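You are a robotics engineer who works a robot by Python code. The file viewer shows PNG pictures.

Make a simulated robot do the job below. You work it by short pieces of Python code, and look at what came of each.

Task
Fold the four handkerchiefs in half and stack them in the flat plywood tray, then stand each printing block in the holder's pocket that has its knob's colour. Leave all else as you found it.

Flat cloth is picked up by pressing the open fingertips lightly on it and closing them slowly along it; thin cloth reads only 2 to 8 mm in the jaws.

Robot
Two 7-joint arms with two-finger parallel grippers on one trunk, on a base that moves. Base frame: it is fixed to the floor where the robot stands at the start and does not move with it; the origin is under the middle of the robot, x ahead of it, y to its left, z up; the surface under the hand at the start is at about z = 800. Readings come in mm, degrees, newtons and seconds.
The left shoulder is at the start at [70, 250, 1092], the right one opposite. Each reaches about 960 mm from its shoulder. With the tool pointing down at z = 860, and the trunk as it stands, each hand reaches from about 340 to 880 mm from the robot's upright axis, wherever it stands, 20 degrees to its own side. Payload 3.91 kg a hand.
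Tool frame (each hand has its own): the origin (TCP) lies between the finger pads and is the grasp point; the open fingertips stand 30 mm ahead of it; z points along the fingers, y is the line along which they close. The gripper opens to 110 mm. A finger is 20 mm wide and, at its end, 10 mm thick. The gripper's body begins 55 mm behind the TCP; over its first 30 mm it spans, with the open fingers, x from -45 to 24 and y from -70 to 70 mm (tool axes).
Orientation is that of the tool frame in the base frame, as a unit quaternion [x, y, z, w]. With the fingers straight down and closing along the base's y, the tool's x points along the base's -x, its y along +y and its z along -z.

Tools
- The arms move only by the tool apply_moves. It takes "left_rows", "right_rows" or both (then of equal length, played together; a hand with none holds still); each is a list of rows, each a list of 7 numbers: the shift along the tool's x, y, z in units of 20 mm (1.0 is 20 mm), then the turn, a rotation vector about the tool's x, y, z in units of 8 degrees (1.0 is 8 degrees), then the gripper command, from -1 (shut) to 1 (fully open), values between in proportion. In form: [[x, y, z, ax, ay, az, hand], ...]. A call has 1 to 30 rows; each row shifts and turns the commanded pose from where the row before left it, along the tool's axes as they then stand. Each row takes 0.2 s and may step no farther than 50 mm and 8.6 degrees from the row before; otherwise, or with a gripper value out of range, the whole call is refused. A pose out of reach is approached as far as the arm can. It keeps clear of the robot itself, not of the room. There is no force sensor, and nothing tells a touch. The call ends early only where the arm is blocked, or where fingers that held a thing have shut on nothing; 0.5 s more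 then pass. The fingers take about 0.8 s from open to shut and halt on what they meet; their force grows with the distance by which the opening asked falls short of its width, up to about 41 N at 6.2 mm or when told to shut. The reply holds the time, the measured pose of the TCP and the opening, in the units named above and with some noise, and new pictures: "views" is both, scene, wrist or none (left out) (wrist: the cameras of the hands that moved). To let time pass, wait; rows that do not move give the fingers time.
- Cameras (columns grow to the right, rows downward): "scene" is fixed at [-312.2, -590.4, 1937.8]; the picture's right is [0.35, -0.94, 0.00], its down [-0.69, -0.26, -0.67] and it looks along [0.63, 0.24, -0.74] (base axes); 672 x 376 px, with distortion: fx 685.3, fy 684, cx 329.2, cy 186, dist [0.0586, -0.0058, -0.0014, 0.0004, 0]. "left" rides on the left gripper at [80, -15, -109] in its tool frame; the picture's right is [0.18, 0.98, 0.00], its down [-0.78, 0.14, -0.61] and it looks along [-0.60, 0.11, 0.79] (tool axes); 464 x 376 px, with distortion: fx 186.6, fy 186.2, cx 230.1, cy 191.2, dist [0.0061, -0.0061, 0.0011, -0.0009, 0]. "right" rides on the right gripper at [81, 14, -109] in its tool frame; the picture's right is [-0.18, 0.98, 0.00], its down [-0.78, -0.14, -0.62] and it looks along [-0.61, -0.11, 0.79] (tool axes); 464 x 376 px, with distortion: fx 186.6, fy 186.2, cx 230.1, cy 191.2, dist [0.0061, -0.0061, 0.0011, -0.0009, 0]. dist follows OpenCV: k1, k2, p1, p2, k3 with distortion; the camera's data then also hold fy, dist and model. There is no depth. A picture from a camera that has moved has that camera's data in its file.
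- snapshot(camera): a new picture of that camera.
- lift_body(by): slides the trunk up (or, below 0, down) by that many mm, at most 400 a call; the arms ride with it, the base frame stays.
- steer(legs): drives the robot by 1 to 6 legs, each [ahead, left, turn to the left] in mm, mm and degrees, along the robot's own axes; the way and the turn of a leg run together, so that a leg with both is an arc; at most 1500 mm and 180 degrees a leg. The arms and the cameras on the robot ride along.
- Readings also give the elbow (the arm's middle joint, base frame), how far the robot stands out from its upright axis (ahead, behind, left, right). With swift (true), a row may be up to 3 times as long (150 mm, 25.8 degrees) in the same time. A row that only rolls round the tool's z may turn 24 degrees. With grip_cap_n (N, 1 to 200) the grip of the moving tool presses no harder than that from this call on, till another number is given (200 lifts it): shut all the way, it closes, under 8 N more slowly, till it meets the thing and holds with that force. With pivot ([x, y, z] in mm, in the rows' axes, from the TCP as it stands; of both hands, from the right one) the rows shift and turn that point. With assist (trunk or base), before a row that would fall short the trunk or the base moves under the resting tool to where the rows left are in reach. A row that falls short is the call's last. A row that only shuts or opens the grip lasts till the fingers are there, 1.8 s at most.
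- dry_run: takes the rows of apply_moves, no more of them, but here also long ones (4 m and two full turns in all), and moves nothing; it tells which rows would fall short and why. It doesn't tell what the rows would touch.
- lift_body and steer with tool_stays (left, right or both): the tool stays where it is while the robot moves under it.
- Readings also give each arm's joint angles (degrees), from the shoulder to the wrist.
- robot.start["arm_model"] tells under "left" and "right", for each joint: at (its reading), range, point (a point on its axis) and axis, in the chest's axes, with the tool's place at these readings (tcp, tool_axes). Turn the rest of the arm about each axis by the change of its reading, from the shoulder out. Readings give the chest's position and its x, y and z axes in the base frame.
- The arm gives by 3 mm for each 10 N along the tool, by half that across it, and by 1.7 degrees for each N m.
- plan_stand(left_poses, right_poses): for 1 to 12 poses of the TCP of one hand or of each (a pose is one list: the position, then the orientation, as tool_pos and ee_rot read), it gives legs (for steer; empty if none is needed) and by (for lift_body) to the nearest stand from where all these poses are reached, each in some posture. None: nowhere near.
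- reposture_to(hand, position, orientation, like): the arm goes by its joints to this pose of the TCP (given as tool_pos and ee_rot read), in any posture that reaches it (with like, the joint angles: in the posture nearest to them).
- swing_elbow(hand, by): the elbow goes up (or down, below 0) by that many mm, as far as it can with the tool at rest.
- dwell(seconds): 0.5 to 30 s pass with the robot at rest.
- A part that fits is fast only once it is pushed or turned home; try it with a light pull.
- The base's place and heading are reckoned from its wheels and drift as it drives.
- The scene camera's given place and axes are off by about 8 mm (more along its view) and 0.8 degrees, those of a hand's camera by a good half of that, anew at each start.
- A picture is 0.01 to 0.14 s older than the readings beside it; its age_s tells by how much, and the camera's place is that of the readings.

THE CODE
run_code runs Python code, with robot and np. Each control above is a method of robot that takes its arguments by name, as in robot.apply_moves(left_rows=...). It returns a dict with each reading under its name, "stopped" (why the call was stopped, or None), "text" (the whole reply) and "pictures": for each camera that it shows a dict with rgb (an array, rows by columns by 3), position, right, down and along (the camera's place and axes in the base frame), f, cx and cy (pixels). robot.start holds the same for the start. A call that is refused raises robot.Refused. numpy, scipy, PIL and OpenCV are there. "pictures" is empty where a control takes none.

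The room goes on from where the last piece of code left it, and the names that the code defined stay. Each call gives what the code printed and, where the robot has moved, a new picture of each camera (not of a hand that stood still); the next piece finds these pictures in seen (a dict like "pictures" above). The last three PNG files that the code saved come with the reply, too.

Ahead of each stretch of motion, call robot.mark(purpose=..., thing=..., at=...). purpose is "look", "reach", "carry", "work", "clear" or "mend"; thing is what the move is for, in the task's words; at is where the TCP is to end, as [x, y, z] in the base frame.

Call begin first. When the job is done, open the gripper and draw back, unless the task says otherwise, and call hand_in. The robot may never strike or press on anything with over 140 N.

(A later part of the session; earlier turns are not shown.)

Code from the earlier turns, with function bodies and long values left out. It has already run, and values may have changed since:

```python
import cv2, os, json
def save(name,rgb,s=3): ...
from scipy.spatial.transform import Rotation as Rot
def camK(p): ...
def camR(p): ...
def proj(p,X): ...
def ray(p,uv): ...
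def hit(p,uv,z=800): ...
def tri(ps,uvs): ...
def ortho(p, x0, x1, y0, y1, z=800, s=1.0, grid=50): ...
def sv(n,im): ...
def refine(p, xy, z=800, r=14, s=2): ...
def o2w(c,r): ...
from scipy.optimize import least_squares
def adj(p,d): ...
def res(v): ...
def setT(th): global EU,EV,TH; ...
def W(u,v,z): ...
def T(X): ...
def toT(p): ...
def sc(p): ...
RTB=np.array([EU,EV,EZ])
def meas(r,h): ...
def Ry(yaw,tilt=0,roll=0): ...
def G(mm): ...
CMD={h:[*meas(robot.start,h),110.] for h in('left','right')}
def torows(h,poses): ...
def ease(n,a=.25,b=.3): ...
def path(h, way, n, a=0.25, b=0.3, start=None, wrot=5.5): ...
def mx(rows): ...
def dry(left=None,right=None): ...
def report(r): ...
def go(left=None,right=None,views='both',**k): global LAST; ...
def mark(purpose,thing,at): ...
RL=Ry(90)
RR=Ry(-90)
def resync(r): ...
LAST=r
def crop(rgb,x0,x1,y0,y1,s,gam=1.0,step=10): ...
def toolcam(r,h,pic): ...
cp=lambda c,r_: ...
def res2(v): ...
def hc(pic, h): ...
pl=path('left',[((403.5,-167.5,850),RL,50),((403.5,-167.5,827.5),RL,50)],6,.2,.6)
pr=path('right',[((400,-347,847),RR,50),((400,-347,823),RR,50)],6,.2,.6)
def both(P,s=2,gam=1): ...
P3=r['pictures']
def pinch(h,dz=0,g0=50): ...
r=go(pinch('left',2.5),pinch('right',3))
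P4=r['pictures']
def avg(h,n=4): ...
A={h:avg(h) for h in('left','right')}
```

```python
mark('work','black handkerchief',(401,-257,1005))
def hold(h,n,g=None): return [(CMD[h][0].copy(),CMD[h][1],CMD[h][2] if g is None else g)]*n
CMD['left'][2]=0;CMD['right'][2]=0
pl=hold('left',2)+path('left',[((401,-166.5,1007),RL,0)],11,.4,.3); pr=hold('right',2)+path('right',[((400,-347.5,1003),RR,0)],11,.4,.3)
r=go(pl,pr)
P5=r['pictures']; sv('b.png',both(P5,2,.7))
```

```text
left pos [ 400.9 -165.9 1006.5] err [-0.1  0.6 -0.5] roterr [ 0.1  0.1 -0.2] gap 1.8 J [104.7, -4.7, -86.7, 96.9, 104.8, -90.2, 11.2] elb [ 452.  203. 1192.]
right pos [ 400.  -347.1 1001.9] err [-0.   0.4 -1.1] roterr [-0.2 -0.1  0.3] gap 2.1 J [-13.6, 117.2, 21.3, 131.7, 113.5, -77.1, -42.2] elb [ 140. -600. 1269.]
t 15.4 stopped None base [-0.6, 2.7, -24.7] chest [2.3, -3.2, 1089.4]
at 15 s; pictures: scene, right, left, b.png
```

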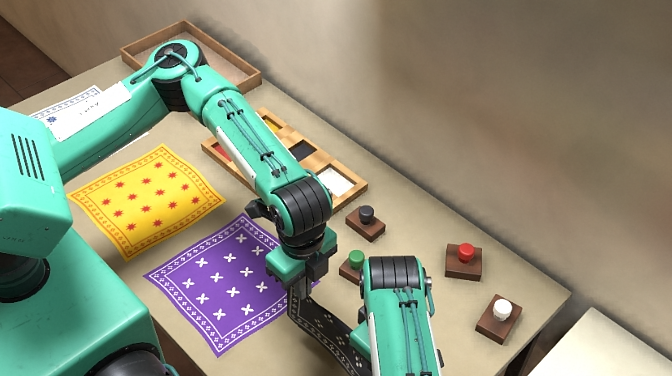

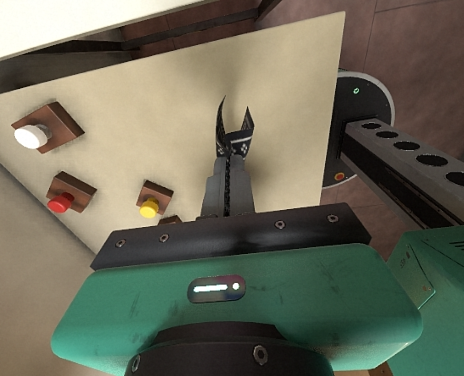

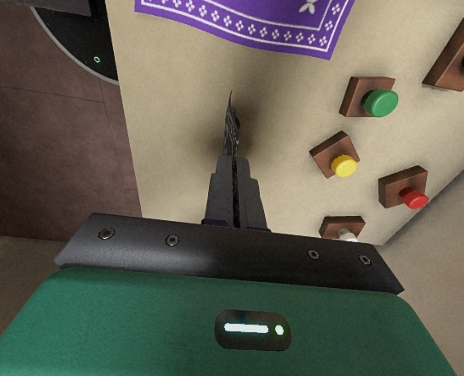

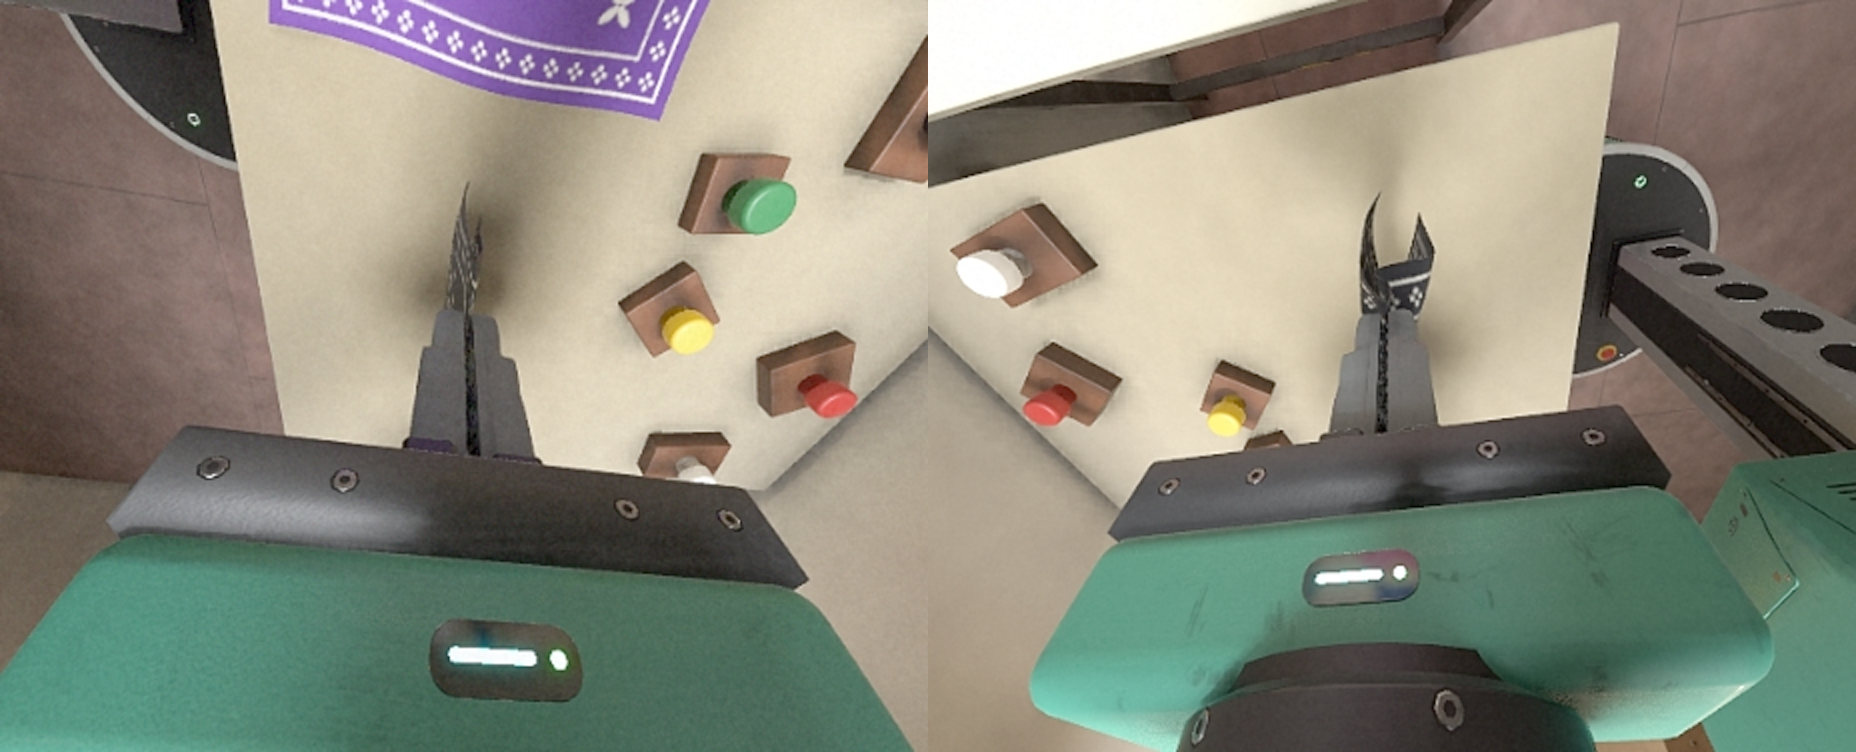

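```python
A={h:avg(h) for h in('left','right','scene')}
sv('a.png',np.hstack([crop(A[h]['rgb'],190,280,80,180,9,.55) for h in('left','right')]))
sv('b.png',crop(A['scene']['rgb'],250,410,250,376,8,.5))
def poseB(p,R): return [float(x) for x in W(*p)]+[float(x) for x in Rot.from_matrix(RTB.T@R).as_quat()]
TL=Ry(90,22);TR=Ry(-90,22)
Lp=[poseB((400,v+90,z),RL) for v in(41,645) for z in(830,1000)]+[poseB((795,734,950),TL),poseB((680,734,840),TL)]
Rp=[poseB((400,v-90,z),RR) for v in(41,645) for z in(830,1000)]+[poseB((795,554,950),TR),poseB((680,554,840),TR)]
print(robot.plan_stand(left_poses=Lp,right_poses=Rp)['text'])
```

```text
legs: None
by: None
at 17 s; pictures: scene, a.png, b.png
```

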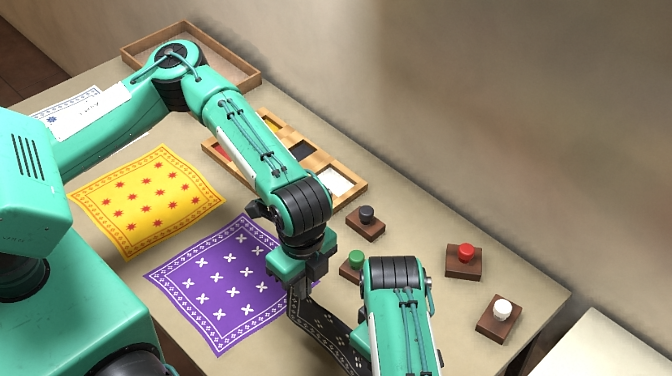

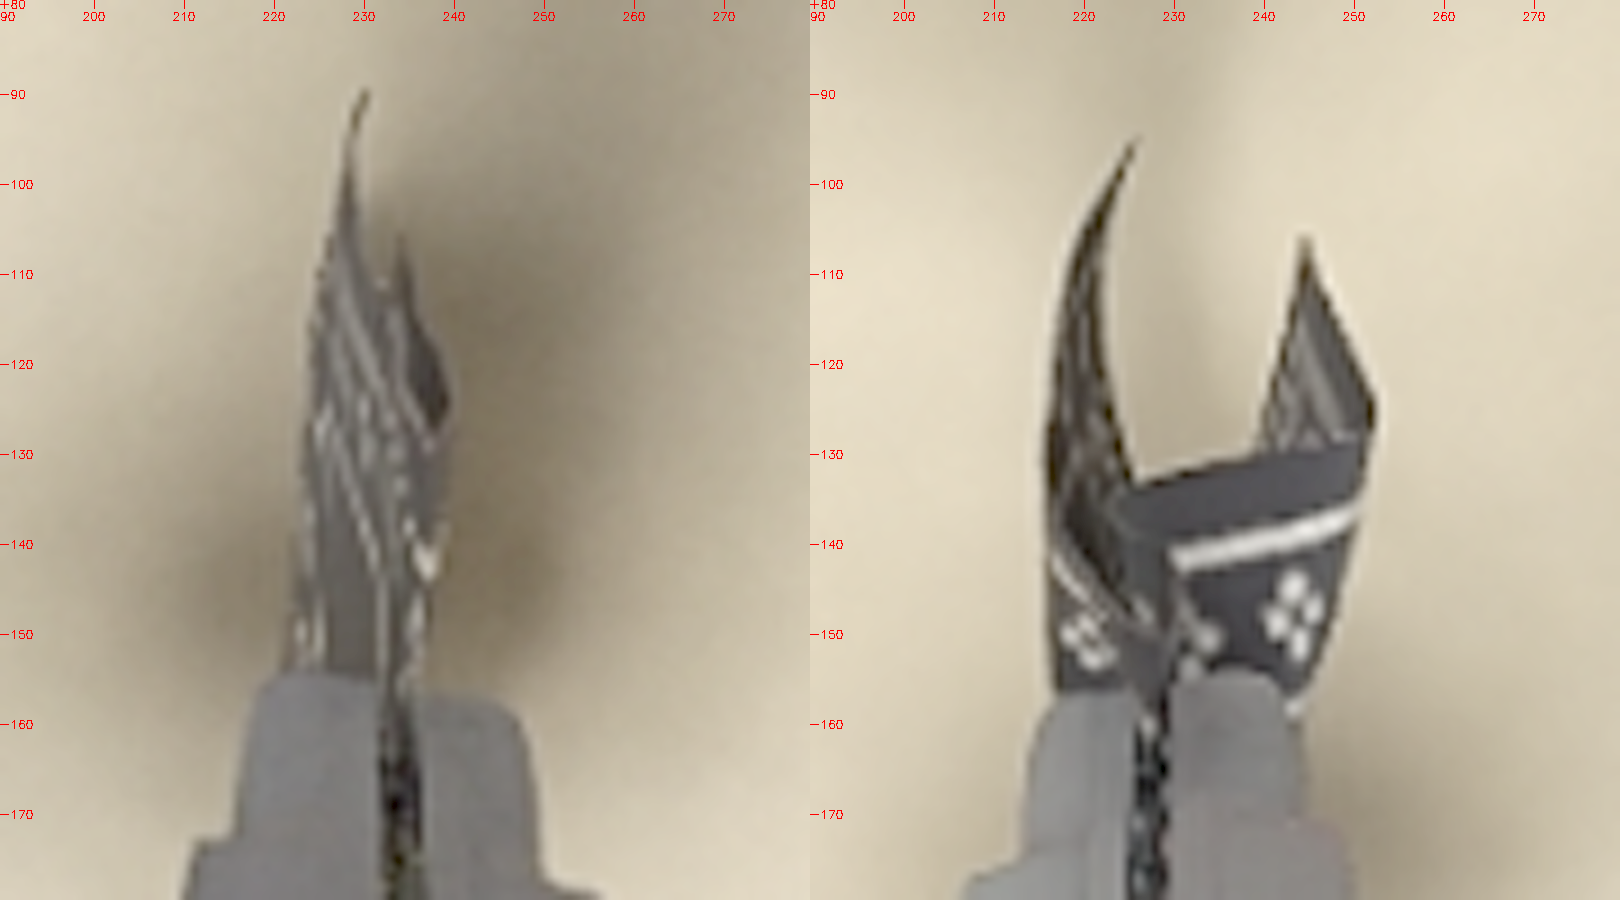

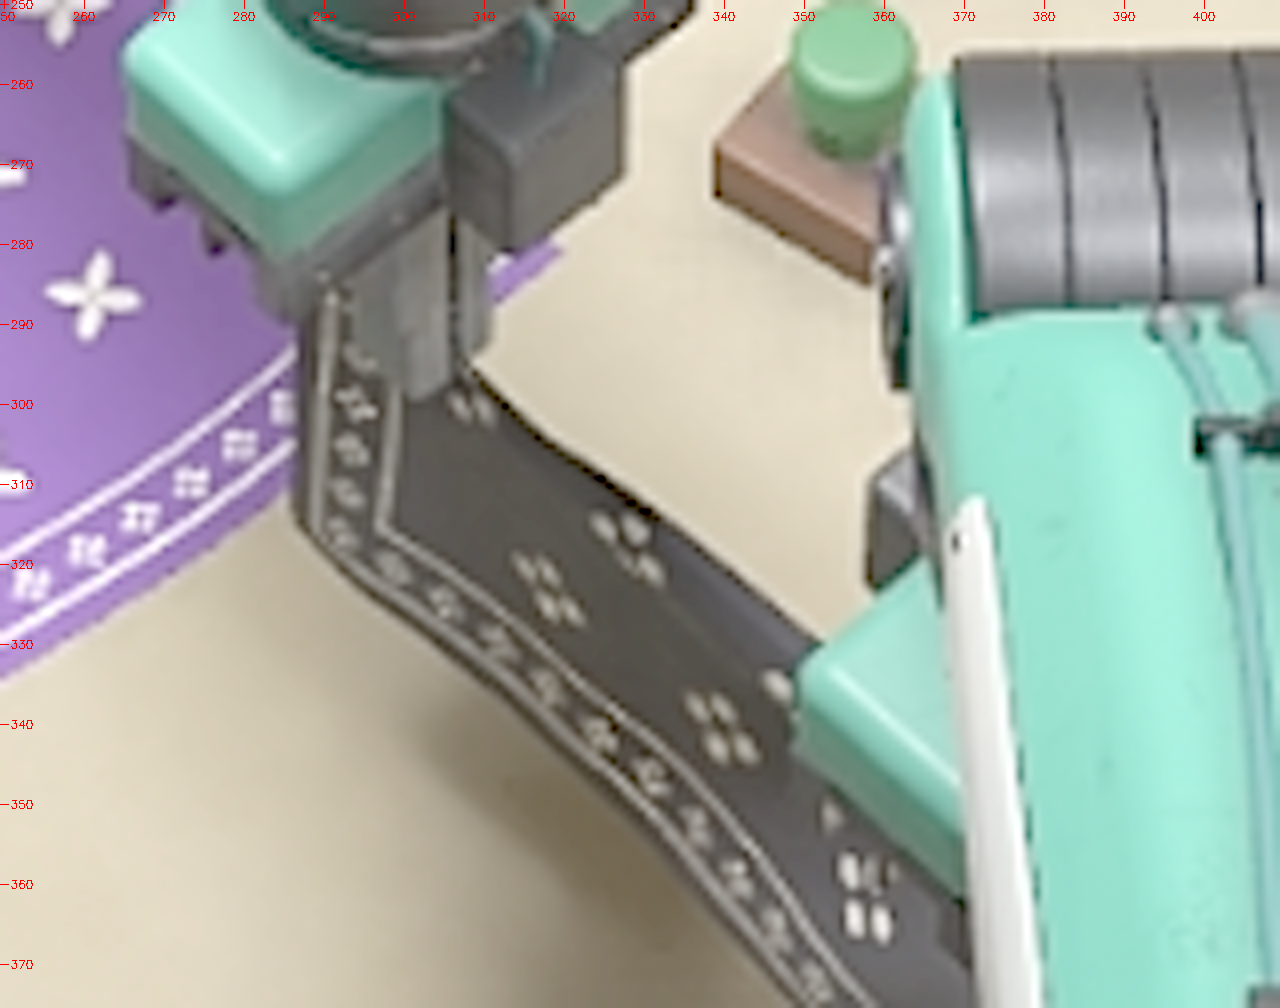

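```python
AM=robot.start['arm_model']
def fk(h,q):
    m=AM[h]; R=np.eye(3); t=np.zeros(3); pts=[]
    for i in range(7):
        a=np.array(m['axis'][i]);a/=np.linalg.norm(a); p=np.array(m['point'][i]); pts.append(R@p+t)
        Ri=Rot.from_rotvec(a*np.radians(q[i]-m['at'][i])).as_matrix()
        t=t+R@(p-Ri@p); R=R@Ri
    return R@np.array(m['tcp'])+t, R@np.array(m['tool_axes']).T, np.array(pts)
def ik(h,p,R,q0,marg=3):
    lo,hi=np.array(AM[h]['range']).T; lo=lo+marg; hi=hi-marg; q0=np.clip(q0,lo+.01,hi-.01)
    def f(q):
        a,B,_=fk(h,q); return np.r_[a-p,np.degrees(Rot.from_matrix(B.T@R).as_rotvec())*5,(q-q0)*.01]
    s=least_squares(f,q0,bounds=(lo,hi),max_nfev=40); return s.x,np.linalg.norm(s.fun[:6])
def inchest(p,R,stand):
    u,v,hd,z=stand; Z=Rot.from_euler('z',hd,degrees=True).as_matrix()
    return Z.T@(np.array(p,float)-[u,v,z]),Z.T@R
q0={h:np.array(LAST[h+'_joint angles']) for h in('left','right')}
for h in q0: print(fk(h,q0[h])[0],inchest(*meas(LAST,h),(3,-2,0.3,1089.4))[0])
def test(stand,items):
    out=[]
    for name,(u,v,z),t in items:
        s=''
        for h,sg in(('left',1),('right',-1)):
            q,e=ik(h,*inchest((u,v+90*sg,z),Ry(90*sg,t),stand),q0[h]); s+=' %s e%.0f j4 %.0f j6 %.0f'%(h[0],e,q[3],q[5])
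        out.append(name+s)
    print(stand); print('   '+'\n   '.join(out))
items=[('pur',(400,41,830),0),('pur up',(400,41,1000),0),('yel',(400,344,830),0),('yel up',(400,344,1000),0),('wh',(400,645,830),0),('wh up',(400,645,1000),0),('far',(790,644,990),22),('near',(675,644,845),22)]
for st in[(3,340,10,1090),(3,380,5,1090),(3,420,0,1090),(3,460,0,1090)]: test(st,items)
```

```text
[ 392.29 -166.65  -79.61] [ 397.02 -166.01  -82.9 ]
[ 389.88 -347.77  -83.43] [ 395.15 -347.16  -87.5 ]
(3, 340, 10, 1090)
   pur l e6 j4 84 j6 -93 r e0 j4 135 j6 -47
   pur up l e5 j4 83 j6 -85 r e0 j4 133 j6 -70
   yel l e0 j4 121 j6 -79 r e9 j4 136 j6 -55
   yel up l e0 j4 120 j6 -92 r e0 j4 134 j6 -62
   wh l e0 j4 123 j6 -79 r e245 j4 131 j6 -46
   wh up l e0 j4 122 j6 -99 r e206 j4 127 j6 -61
   far l e0 j4 52 j6 -72 r e261 j4 100 j6 -49
   near l e0 j4 84 j6 -60 r e261 j4 113 j6 -43
(3, 380, 5, 1090)
   pur l e10 j4 81 j6 -91 r e0 j4 129 j6 -52
   pur up l e10 j4 80 j6 -86 r e0 j4 128 j6 -73
   yel l e0 j4 121 j6 -79 r e5 j4 135 j6 -55
   yel up l e0 j4 120 j6 -91 r e0 j4 133 j6 -62
   wh l e0 j4 128 j6 -79 r e241 j4 133 j6 -46
   wh up l e0 j4 127 j6 -99 r e202 j4 128 j6 -62
   far l e0 j4 61 j6 -73 r e273 j4 102 j6 -47
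   near l e0 j4 91 j6 -61 r e268 j4 114 j6 -42
(3, 420, 0, 1090)
   pur l e13 j4 78 j6 -90 r e0 j4 123 j6 -83
   pur up l e13 j4 77 j6 -87 r e0 j4 122 j6 -81
   yel l e0 j4 121 j6 -79 r e1 j4 133 j6 -55
   yel up l e0 j4 120 j6 -91 r e0 j4 131 j6 -62
   wh l e0 j4 133 j6 -80 r e236 j4 134 j6 -46
   wh up l e0 j4 132 j6 -99 r e198 j4 129 j6 -62
   far l e0 j4 69 j6 -74 r e286 j4 104 j6 -46
   near l e0 j4 97 j6 -63 r e275 j4 116 j6 -40
(3, 460, 0, 1090)
   pur l e47 j4 77 j6 -87 r e0 j4 119 j6 -88
   pur up l e47 j4 76 j6 -83 r e0 j4 118 j6 -77
   yel l e0 j4 117 j6 -79 r e0 j4 134 j6 -49
   yel up l e0 j4 116 j6 -90 r e0 j4 133 j6 -61
   wh l e0 j4 134 j6 -79 r e203 j4 134 j6 -48
   wh up l e0 j4 133 j6 -98 r e164 j4 129 j6 -65
   far l e0 j4 70 j6 -74 r e256 j4 102 j6 -47
   near l e0 j4 97 j6 -63 r e244 j4 115 j6 -41
at 17 s; pictures: none, as the robot has not moved
```

```python
def two(way,n,a=.25,b=.3,half=90.5,dl=(0,0,0),dr=(0,0,0),start=(None,None)):
    L=[(np.array([u,v+half,z])+dl,Ry(90,t),g) for u,v,z,t,g in way]; R=[(np.array([u,v-half,z])+dr,Ry(-90,t),g) for u,v,z,t,g in way]
    return path('left',L,n,a,b,start=start[0]),path('right',R,n,a,b,start=start[1])
for way in([(790,224,1000,22,0)],[(790,0,1000,22,0)],[(420,100,1000,0,0)]):
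    print(way); d=dry(*two(way,25))
```

```text
[(790, 224, 1000, 22, 0)]
{'left_rows': (25, (np.float64(31.2), np.float64(1.1))), 'right_rows': (25, (np.float64(31.2), np.float64(1.1)))}
right hand would fall short: row 12, 13, 14, 15, 16, 17, 18, 19, 20, 21, 22, 23, 24, 25 (row 12: joint 1, 2 at its end (1 is at the shoulder); short by 6.0 mm and 0.0 degrees; no clear posture reaches the last pose from here; it does with the base 100.0 mm ahead and 0.0 to the left and the trunk moved by -150.0; with assist the robot looks for a place from which the rows are in reach)
[(790, 0, 1000, 22, 0)]
{'left_rows': (25, (np.float64(23.5), np.float64(1.1))), 'right_rows': (25, (np.float64(23.5), np.float64(1.1)))}
right hand would fall short: row 17, 18, 19, 20, 21, 22, 23, 24, 25 (row 17: joint 1, 2 at its end (1 is at the shoulder); short by 12.0 mm and 1.0 degrees; another posture of the arm reaches the last pose; with assist the robot looks for a place from which the rows are in reach)
[(420, 100, 1000, 0, 0)]
{'left_rows': (25, (np.float64(18.0), np.float64(0.0))), 'right_rows': (25, (np.float64(18.0), np.float64(0.0)))}
right hand would fall short: row 18, 19, 20, 21, 22, 23, 24, 25 (row 18: joint 1, 2 at its end (1 is at the shoulder); short by 17.0 mm and 0.0 degrees; the last pose is in reach with the trunk moved by 200.0 mm; with assist the robot looks for a place from which the rows are in reach)
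at 17 s; pictures: scene
```

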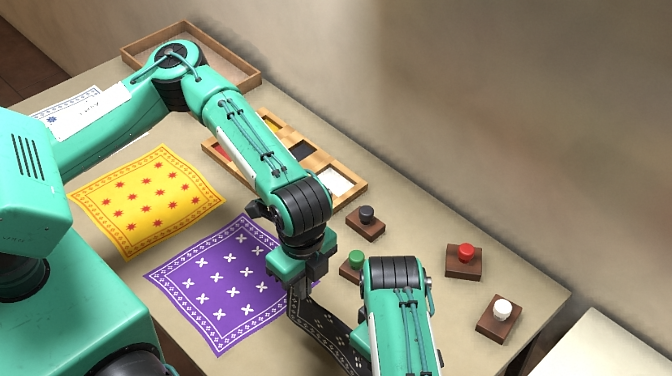

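```python
def chestpose(r,h):
    C=np.array(r['chest axes']).T; p=np.array(r[h+'_tool_pos'])-r['chest position']
    return C.T@p, C.T@Rot.from_quat(r[h+'_ee_rot']).as_matrix()
qr=np.array(LAST['right_joint angles']); ql=np.array(LAST['left_joint angles'])
pR,RRc,_=fk('right',qr); pL,RLc,_=fk('left',ql)
def minnorm(h,q,dp,n=30):
    q=q.copy(); p,R,_=fk(h,q)
    for i in range(n):
        q,e=ik(h,p+np.array(dp)*(i+1)/n,R,q,1)
    return q,e
def bestswap(q,j2=72):
    p,R,_=fk('right',q); best=None
    for j1 in(-30,0,30,60):
        lo,hi=np.array(AM['right']['range']).T
        def f(x):
            a,B,_=fk('right',x); return np.r_[a-p,np.degrees(Rot.from_matrix(B.T@R).as_rotvec())*5,(x[1]-j2)*2]
        x0=q.copy();x0[0]=j1;x0[1]=j2;x0[2]=q[2]+q[0]-j1
        s=least_squares(f,np.clip(x0,lo+1,hi-1),bounds=(lo,hi))
        dev=np.array([fk('right',q+(s.x-q)*t)[0]-p for t in np.linspace(0,1,11)]); k=np.linalg.norm(dev,axis=1).argmax()
        if s.cost<.1 and(best is None or np.linalg.norm(dev[k])<np.linalg.norm(best[1])): best=(s.x,dev[k])
    return best
for d in(0,60,100,130,160,190):
    q,e=minnorm('right',qr,(0,-d,0),8); q2,e2=minnorm('left',ql,(0,-d,0),8)
    print(d,q.round(),'left',q2.round(),round(e2,1))
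    for j2 in(80,70): print('     ',bestswap(q,j2))
q0['right']=np.array([80,30,-70,110,105,-80,-10.])
for st in[(3,340,10,1090),(3,380,5,1090),(3,400,5,1090),(3,420,0,1090),(40,380,3,1090)]: test(st,items)
```

```text
0 [-14. 117.  21. 132. 114. -77. -42.] left [105.  -5. -87.  97. 105. -90.  11.] 0.0
      None
      None
60 [ -3. 107.  13. 128. 108. -87. -50.] left [105. -13. -87.  86. 105. -90.   9.] 0.0
      (array([  49.89,   80.  ,  -27.38,  128.11,   98.94, -112.02,  -43.4 ]), array([-15.7 , -24.34,  -4.83]))
      None
100 [  9.  99.   4. 125. 104. -95. -54.] left [105. -19. -87.  79. 104. -91.   7.] 0.0
      (array([  26.71,   80.  ,   -2.81,  124.91,   96.21, -114.96,  -50.74]), array([-3.71, -4.9 , -1.12]))
      None
130 [ 21. 102. -11. 122. 105. -92. -60.] left [108. -22. -90.  74. 108. -87.   5.] 8.5
      None
      None
160 [ 25. 106. -18. 119. 106. -89. -66.] left [108. -22. -90.  74. 108. -84.   5.] 33.4
      None
      None
190 [ 27. 108. -23. 116. 107. -87. -72.] left [108. -22. -90.  74. 108. -82.   5.] 58.5
      None
      None
(3, 340, 10, 1090)
   pur l e6 j4 84 j6 -93 r e0 j4 135 j6 -76
   pur up l e5 j4 83 j6 -85 r e0 j4 133 j6 -103
   yel l e0 j4 121 j6 -79 r e0 j4 135 j6 -92
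   yel up l e0 j4 120 j6 -92 r e0 j4 134 j6 -101
   wh l e0 j4 123 j6 -79 r e0 j4 98 j6 -88
   wh up l e0 j4 122 j6 -99 r e0 j4 97 j6 -96
   far l e0 j4 52 j6 -72 r e0 j4 28 j6 -80
   near l e0 j4 84 j6 -60 r e0 j4 66 j6 -78
(3, 380, 5, 1090)
   pur l e10 j4 81 j6 -91 r e0 j4 129 j6 -78
   pur up l e10 j4 80 j6 -86 r e0 j4 128 j6 -103
   yel l e0 j4 121 j6 -79 r e0 j4 134 j6 -91
   yel up l e0 j4 120 j6 -91 r e0 j4 133 j6 -102
   wh l e0 j4 128 j6 -79 r e0 j4 101 j6 -89
   wh up l e0 j4 127 j6 -99 r e0 j4 100 j6 -96
   far l e0 j4 61 j6 -73 r e0 j4 29 j6 -79
   near l e0 j4 91 j6 -61 r e0 j4 67 j6 -77
(3, 400, 5, 1090)
   pur l e27 j4 81 j6 -90 r e0 j4 127 j6 -77
   pur up l e26 j4 80 j6 -84 r e0 j4 126 j6 -103
   yel l e0 j4 120 j6 -78 r e0 j4 135 j6 -91
   yel up l e0 j4 118 j6 -91 r e0 j4 134 j6 -101
   wh l e0 j4 129 j6 -79 r e0 j4 104 j6 -89
   wh up l e0 j4 128 j6 -99 r e0 j4 103 j6 -96
   far l e0 j4 62 j6 -73 r e0 j4 36 j6 -80
   near l e0 j4 92 j6 -61 r e0 j4 71 j6 -78
(3, 420, 0, 1090)
   pur l e13 j4 78 j6 -90 r e0 j4 123 j6 -79
   pur up l e13 j4 77 j6 -87 r e0 j4 122 j6 -104
   yel l e0 j4 121 j6 -79 r e0 j4 133 j6 -91
   yel up l e0 j4 120 j6 -91 r e0 j4 131 j6 -102
   wh l e0 j4 133 j6 -80 r e0 j4 103 j6 -89
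   wh up l e0 j4 132 j6 -99 r e0 j4 102 j6 -95
   far l e0 j4 69 j6 -74 r e0 j4 28 j6 -79
   near l e0 j4 97 j6 -63 r e0 j4 68 j6 -76
(40, 380, 3, 1090)
   pur l e2 j4 86 j6 -94 r e0 j4 133 j6 -77
   pur up l e1 j4 84 j6 -85 r e0 j4 132 j6 -103
   yel l e0 j4 128 j6 -79 r e0 j4 138 j6 -92
   yel up l e0 j4 127 j6 -91 r e0 j4 137 j6 -100
   wh l e0 j4 135 j6 -80 r e0 j4 103 j6 -89
   wh up l e0 j4 134 j6 -100 r e0 j4 103 j6 -94
   far l e0 j4 74 j6 -74 r e0 j4 42 j6 -81
   near l e0 j4 100 j6 -63 r e0 j4 73 j6 -79
at 17 s; pictures: none, as the robot has not moved
```

```python
mark('carry','black handkerchief',(680,640,845))
r=robot.steer(legs=[[0,103,0]],tool_stays='both'); LAST=r; report(r); print(r['text'][-300:])
qr=np.array(r['right_joint angles'])
for j2 in(84,82,80,78): print(j2,bestswap(qr,j2))
```

```text
left pos [ 402.2 -162.9 1006.2] err [ 1.2  3.6 -0.8] roterr [-0.2 -0.  -0.2] gap 1.8 J [104.9, -19.3, -86.8, 78.1, 103.9, -90.8, 7.1] elb [ 426.  211. 1187.]
right pos [ 400.2 -343.3 1001.8] err [ 0.2  4.2 -1.2] roterr [-0.2 -0.1  0.3] gap 2.1 J [9.9, 96.2, 4.4, 124.9, 102.8, -98.0, -54.2] elb [  90. -540. 1138.]
t 19.5 stopped None base [45.0, 97.4, -24.5] chest [45.9, 92.8, 1089.9]
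 -54.2]
right_elbow: [-147.0, -527.1, 1137.7]
trunk travel left (down, up): [-525.0, 415.0]
robot x, y, heading: [45.0, 97.4, -24.5]
stands out: [510.0, 290.0, 320.0, 730.0]
chest position: [45.9, 92.8, 1089.9]
chest axes: [[0.9117, -0.4108, -0.0029], [0.4109, 0.9117, 0.0031], [0.0014, -0.004, 1.0]]
84 (array([  26.3 ,   84.  ,   -4.68,  124.9 ,   97.69, -110.76,  -51.82]), array([-2.42, -3.26, -0.75]))
82 (array([  25.28,   82.  ,   -2.44,  124.9 ,   96.85, -112.89,  -51.53]), array([-2.49, -3.33, -0.77]))
80 (array([  24.91,   80.02,   -0.86,  124.9 ,   96.03, -115.  ,  -51.27]), array([-2.61, -3.47, -0.82]))
78 None
at 20 s; pictures: scene, right
```

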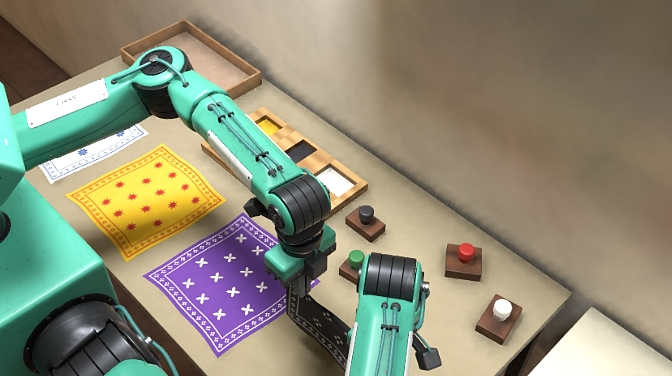

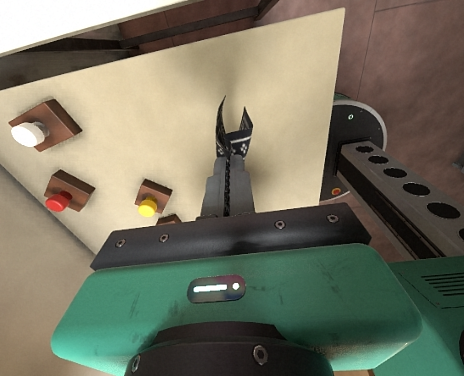

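```python
for h in('left','right'): CMD[h][0]=meas(r,h)[0]
for dz,du in((0,0),(-20,0),(-35,0),(-50,0),(-35,40),(-20,-20)):
    way=[(401+du,-253,1004+dz,0,0),(600,60,1000,12,0),(770,330,990,22,0)]
    print(dz,du); d=dry(*two(way,30,half=90.2))
```

```text
0 0
{'left_rows': (30, (np.float64(38.4), np.float64(0.9))), 'right_rows': (30, (np.float64(36.1), np.float64(0.9)))}
right hand would fall short: row 17, 18, 19, 20, 21, 22, 23, 24, 25, 26, 27, 28, 29, 30 (row 17: joint 1, 2 at its end (1 is at the shoulder); short by 27.0 mm and 1.0 degrees; another posture of the arm reaches the last pose; with assist the robot looks for a place from which the rows are in reach)
-20 0
{'left_rows': (30, (np.float64(39.8), np.float64(1.0))), 'right_rows': (30, (np.float64(39.2), np.float64(1.0)))}
right hand would fall short: row 17, 18, 19, 20, 21, 22, 23, 24, 25, 26, 27, 28, 29, 30 (row 17: joint 1, 2 at its end (1 is at the shoulder); short by 21.0 mm and 1.0 degrees; another posture of the arm reaches the last pose; with assist the robot looks for a place from which the rows are in reach)
-35 0
{'left_rows': (30, (np.float64(40.6), np.float64(1.0))), 'right_rows': (30, (np.float64(40.1), np.float64(1.0)))}
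right hand would fall short: row 17, 18, 19, 20, 21, 22, 23, 24, 25, 26, 27, 28, 29, 30 (row 17: joint 1, 2 at its end (1 is at the shoulder); short by 14.0 mm and 0.0 degrees; another posture of the arm reaches the last pose; with assist the robot looks for a place from which the rows are in reach)
-50 0
{'left_rows': (30, (np.float64(41.6), np.float64(1.0))), 'right_rows': (30, (np.float64(41.2), np.float64(1.0)))}
every row is in reach
-35 40
{'left_rows': (30, (np.float64(38.1), np.float64(1.0))), 'right_rows': (30, (np.float64(38.0), np.float64(1.0)))}
right hand would fall short: row 17, 18, 19, 20, 21, 22, 23, 24, 25, 26, 27, 28, 29, 30 (row 17: joint 1, 2 at its end (1 is at the shoulder); short by 14.0 mm and 0.0 degrees; another posture of the arm reaches the last pose; with assist the robot looks for a place from which the rows are in reach)
-20 -20
{'left_rows': (30, (np.float64(40.8), np.float64(1.0))), 'right_rows': (30, (np.float64(40.5), np.float64(1.0)))}
every row is in reach
at 20 s; pictures: scene
```

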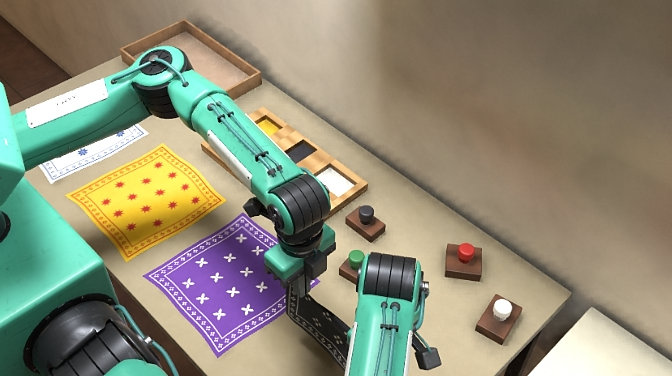

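```python
way=[(376,-253,968,0,0),(400,-120,985,0,0),(450,150,1010,4,0),(480,385,1020,8,0)]
pl,pr=two(way,28,.3,.2,half=90.2,dl=(0,0,2),dr=(0,0,-2))
d=dry(pl,pr)
if 'every row is in reach' in d['text']:
    r=go(pl,pr)
```

```text
{'left_rows': (28, (np.float64(40.2), np.float64(0.5))), 'right_rows': (28, (np.float64(40.0), np.float64(0.5)))}
every row is in reach
left pos [ 480.8  475.3 1019.5] err [ 0.8  0.1 -2.5] roterr [-0.3  0.3 -0.3] gap 1.8 J [104.6, 71.8, -86.9, 120.1, 96.7, -97.0, -42.3] elb [ 200.  733. 1127.]
right pos [ 474.9  295.3 1015.4] err [-5.1  0.5 -2.6] roterr [-0.2 -0.   0.4] gap 2.1 J [99.5, -6.4, -82.3, 87.3, 90.9, -97.9, 4.3] elb [ 461.  -73. 1158.]
t 26.8 stopped None base [44.9, 97.3, -24.5] chest [48.8, 97.2, 1089.6]
at 27 s; pictures: scene, right, left
```

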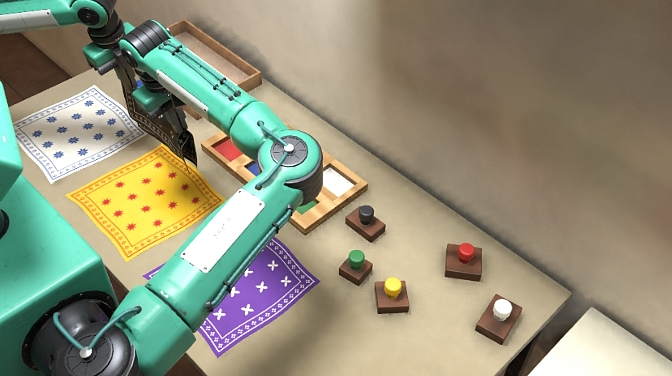

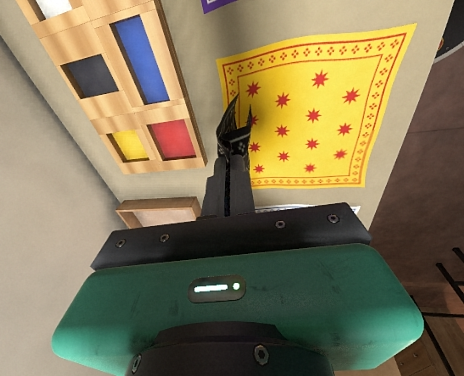

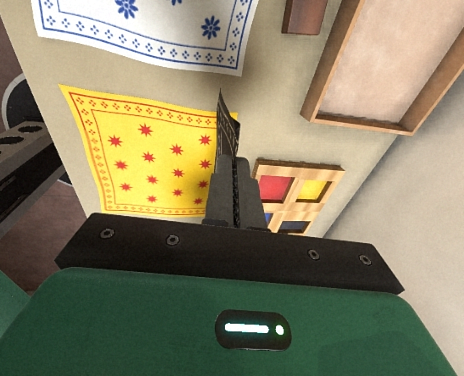

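```python
r=robot.steer(legs=[[20,245,5.5]]); LAST=r; resync(r); report(r); print(T([*r['robot x, y, heading'][:2],0]))
A={h:avg(h,2) for h in('left','right')}
sv('a.png',np.hstack([ortho(hc(A[h],h),230,900,250,900,800,1.4) for h in('left','right')]))
```

```text
left pos [ 447.3  765.2 1019.6] err [0. 0. 0.] roterr [0. 0. 0.] gap 1.8 J [104.6, 72.0, -86.8, 120.2, 96.7, -96.7, -42.3] elb [ 142.  995. 1127.]
right pos [ 459.   585.1 1015.7] err [0. 0. 0.] roterr [0. 0. 0.] gap 2.1 J [99.5, -6.4, -82.3, 87.4, 90.9, -97.9, 4.3] elb [ 480.  217. 1158.]
t 29.3 stopped None base [152.6, 320.2, -18.8] chest [156.1, 317.3, 1089.6]
[  2.98 354.69   0.  ]
at 30 s; pictures: scene, right, left, a.png
```

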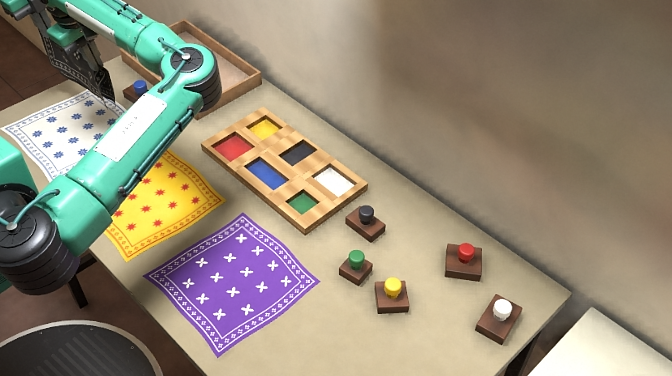

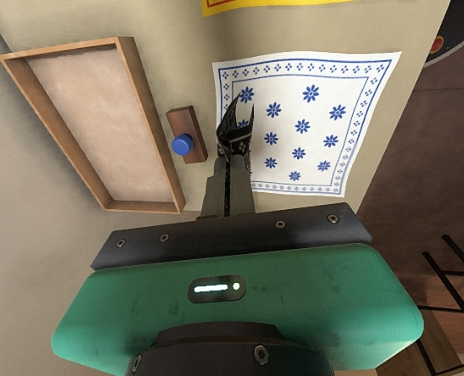

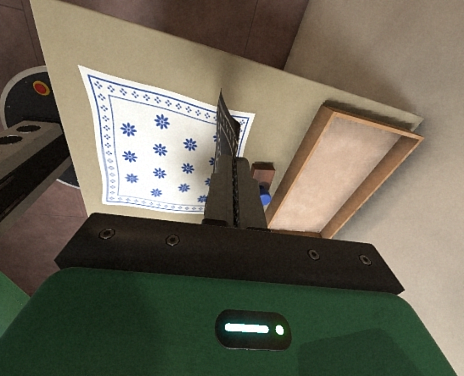

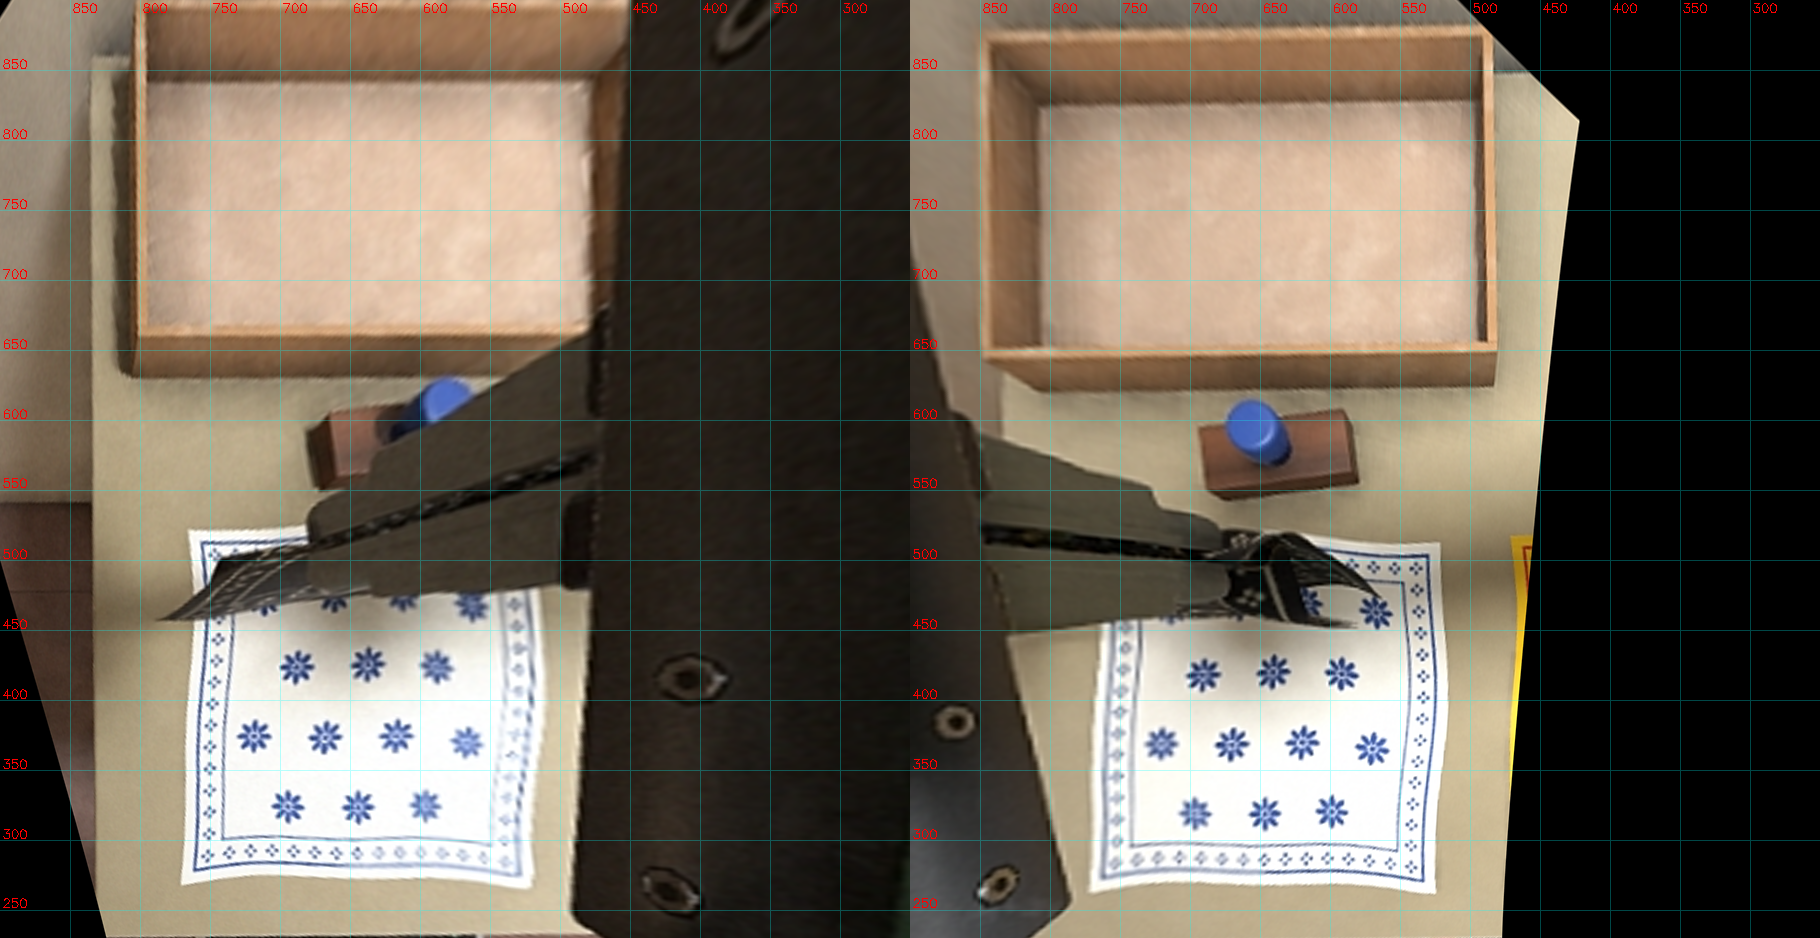

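```python
OFF={'left':np.array([0,0,1.]),'right':np.array([-5,0,-3.])}   # told = true + OFF
def tips(way,n,a=.25,b=.3,half=91,start=(None,None)):
    out=[]
    for (h,sg),st in zip((('left',1),('right',-1)),start):
        w=[]
        for u,v,z,t,g in way:
            R=Ry(90*sg,t); w.append((np.array([u,v+sg*half,z])+OFF[h]-30*R[:,2],R,g))
        out.append(path(h,w,n,a,b,start=st))
    return out
ZF=806
pl,pr=tips([(600,655,992,15,0),(730,644,972,21,0),(803,642,ZF+128,24,0)],16,.25,.45)
d=dry(pl,pr)
l2,r2=tips([(797,642,ZF+105,24,0),(773,642,ZF+86,24,0),(732,642,ZF+48,23,0),(687,642,ZF+16,22,0)],12,start=(pl[-1],pr[-1]))
d=dry(pl+l2,pr+r2)
```

```text
{'left_rows': (16, (np.float64(30.7), np.float64(1.8))), 'right_rows': (16, (np.float64(29.3), np.float64(2.0)))}
every row is in reach
{'left_rows': (28, (np.float64(30.7), np.float64(1.8))), 'right_rows': (28, (np.float64(29.3), np.float64(2.0)))}
every row is in reach
at 30 s; pictures: scene
```

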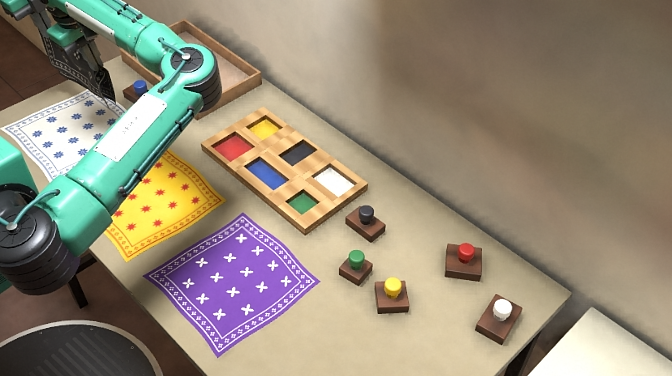

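```python
pl,pr=tips([(600,655,992,15,0),(725,644,972,21,0),(795,642,ZF+128,24,0)],16,.25,.45)
r=go(pl,pr)
A={h:avg(h,2) for h in('left','right','scene')}
sv('a.png',both(A,2,.7)); sv('b.png',crop(A['scene']['rgb'],100,290,0,130,8,.7))
```

```text
left pos [783.8 730.4 961.8] err [ 1.  -2.6 -0.6] roterr [-0.1  0.1 -0.2] gap 1.8 J [94.0, 35.8, -89.2, 65.9, 81.7, -72.0, -65.2] elb [ 356.  860. 1113.]
right pos [778.7 551.3 958.7] err [0.9 0.3 0.3] roterr [ 0.2 -0.1 -0.1] gap 2.1 J [94.6, -11.6, -91.1, 38.4, 74.1, -78.7, -31.9] elb [ 474.  252. 1120.]
t 33.8 stopped None base [152.5, 320.1, -18.8] chest [157.4, 316.7, 1089.1]
at 34 s; pictures: scene, right, left, a.png, b.png
```

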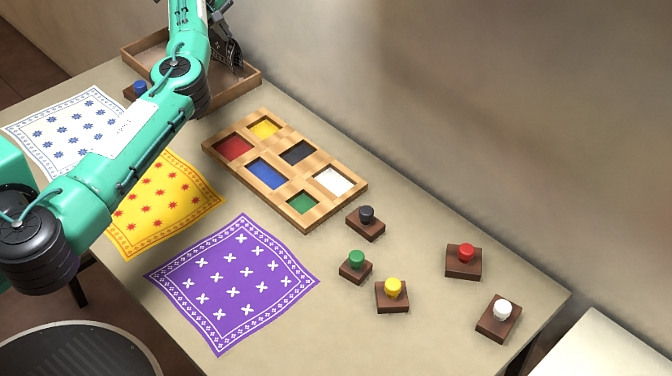

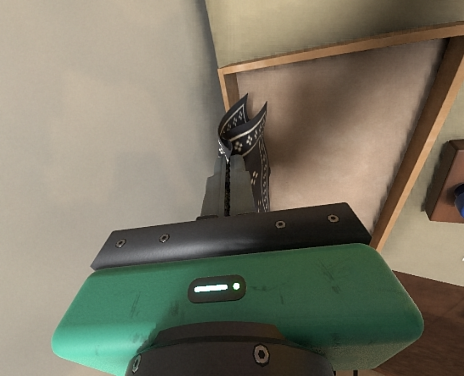

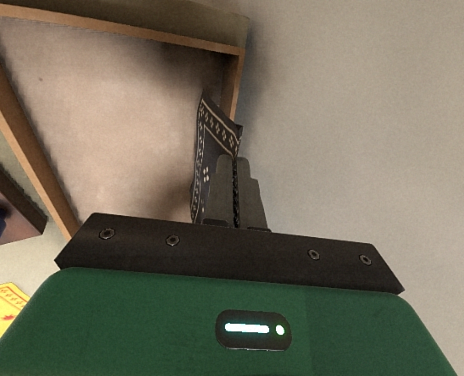

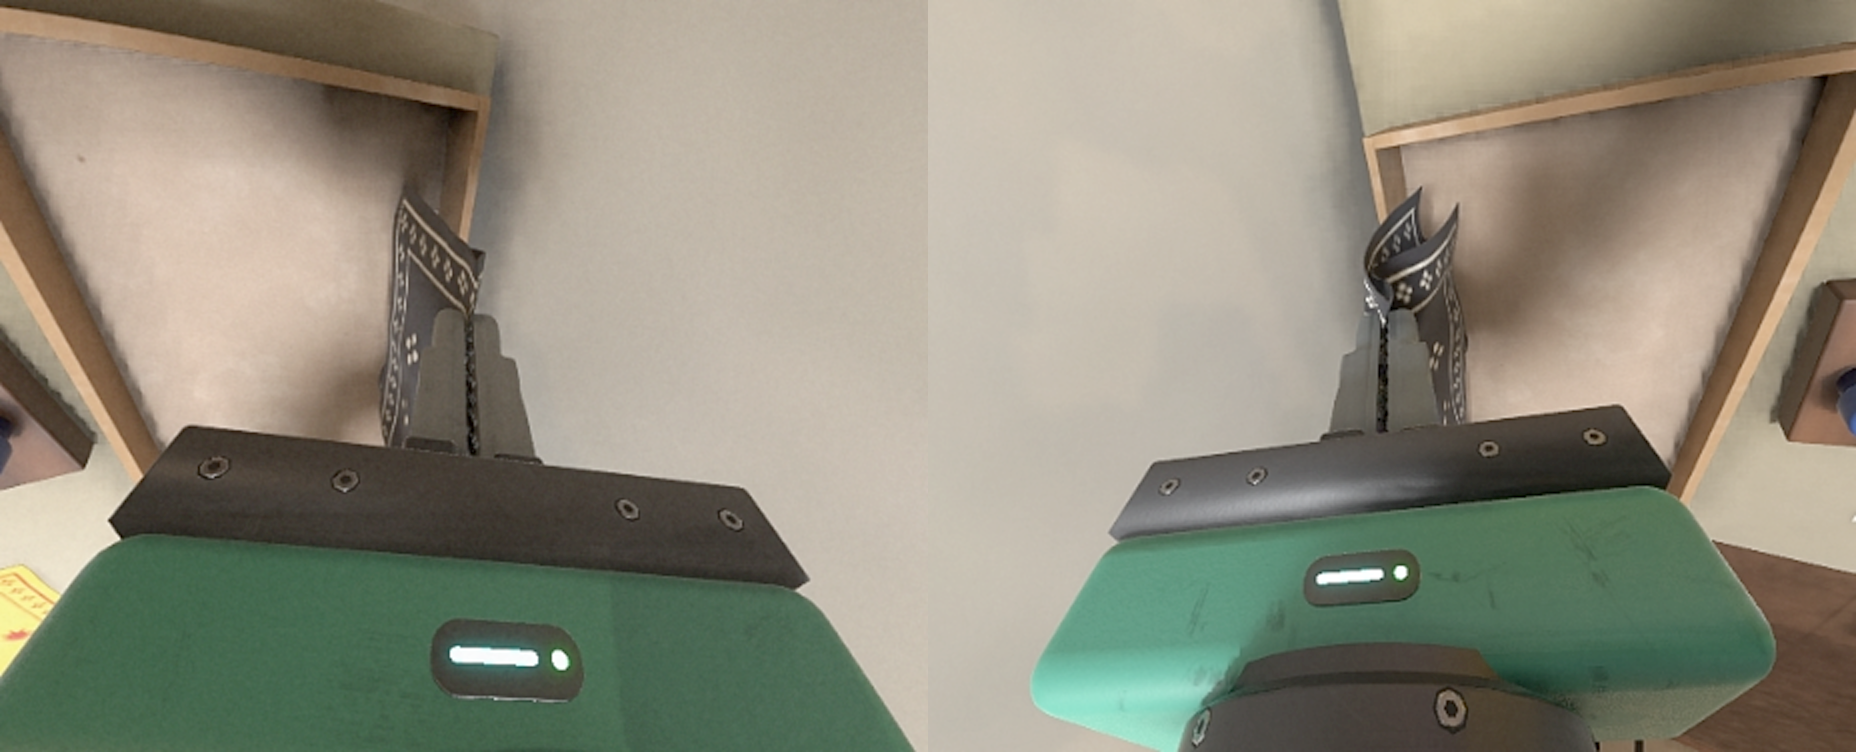

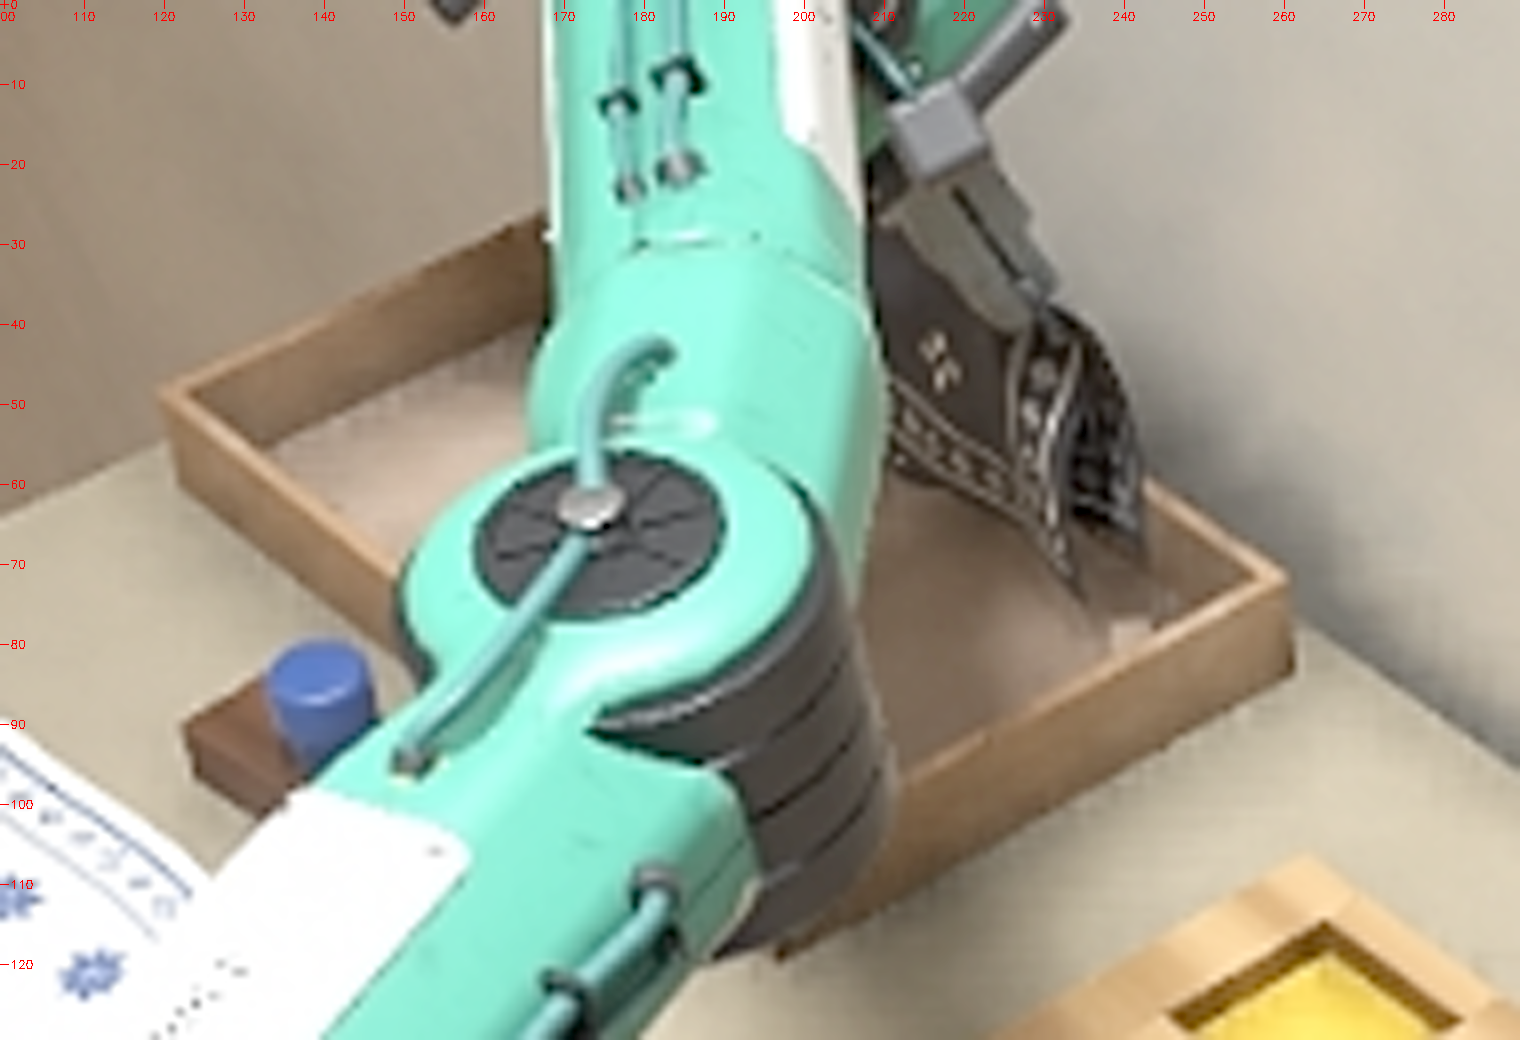

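```python
cs=sc(A['scene']); cr=hc(A['right'],'right'); cr['position']=cr['position']-OFF['right']
for a,b in(((235.2,74.8),(265.3,101.0)),((243,70.5),(246.3,93.0)),((260.6,71.3),(217.5,67.5))):
    print(tri([cs,cr],[a,b]))
cl=hc(A['left'],'left'); cl['position']=cl['position']-OFF['left']
print(hit(cl,[(245,49.5),(236.5,55.5)],837), hit(cr,[(217.5,67.5),(224,74.5)],837))
```

```text
(array([794.64, 528.42, 824.07]), [0.6679968772271166, 0.6679968772270615])
(array([812.12, 515.28, 836.43]), [0.015549154368536905, 0.015549154368772217])
(array([846.16, 486.34, 831.87]), [0.567715375095585, 0.5677153750954236])
[[839.57 805.74 837.  ]
 [831.13 799.51 837.  ]] [[842.78 486.05 837.  ]
 [836.2  493.71 837.  ]]
at 34 s; pictures: none, as the robot has not moved
```

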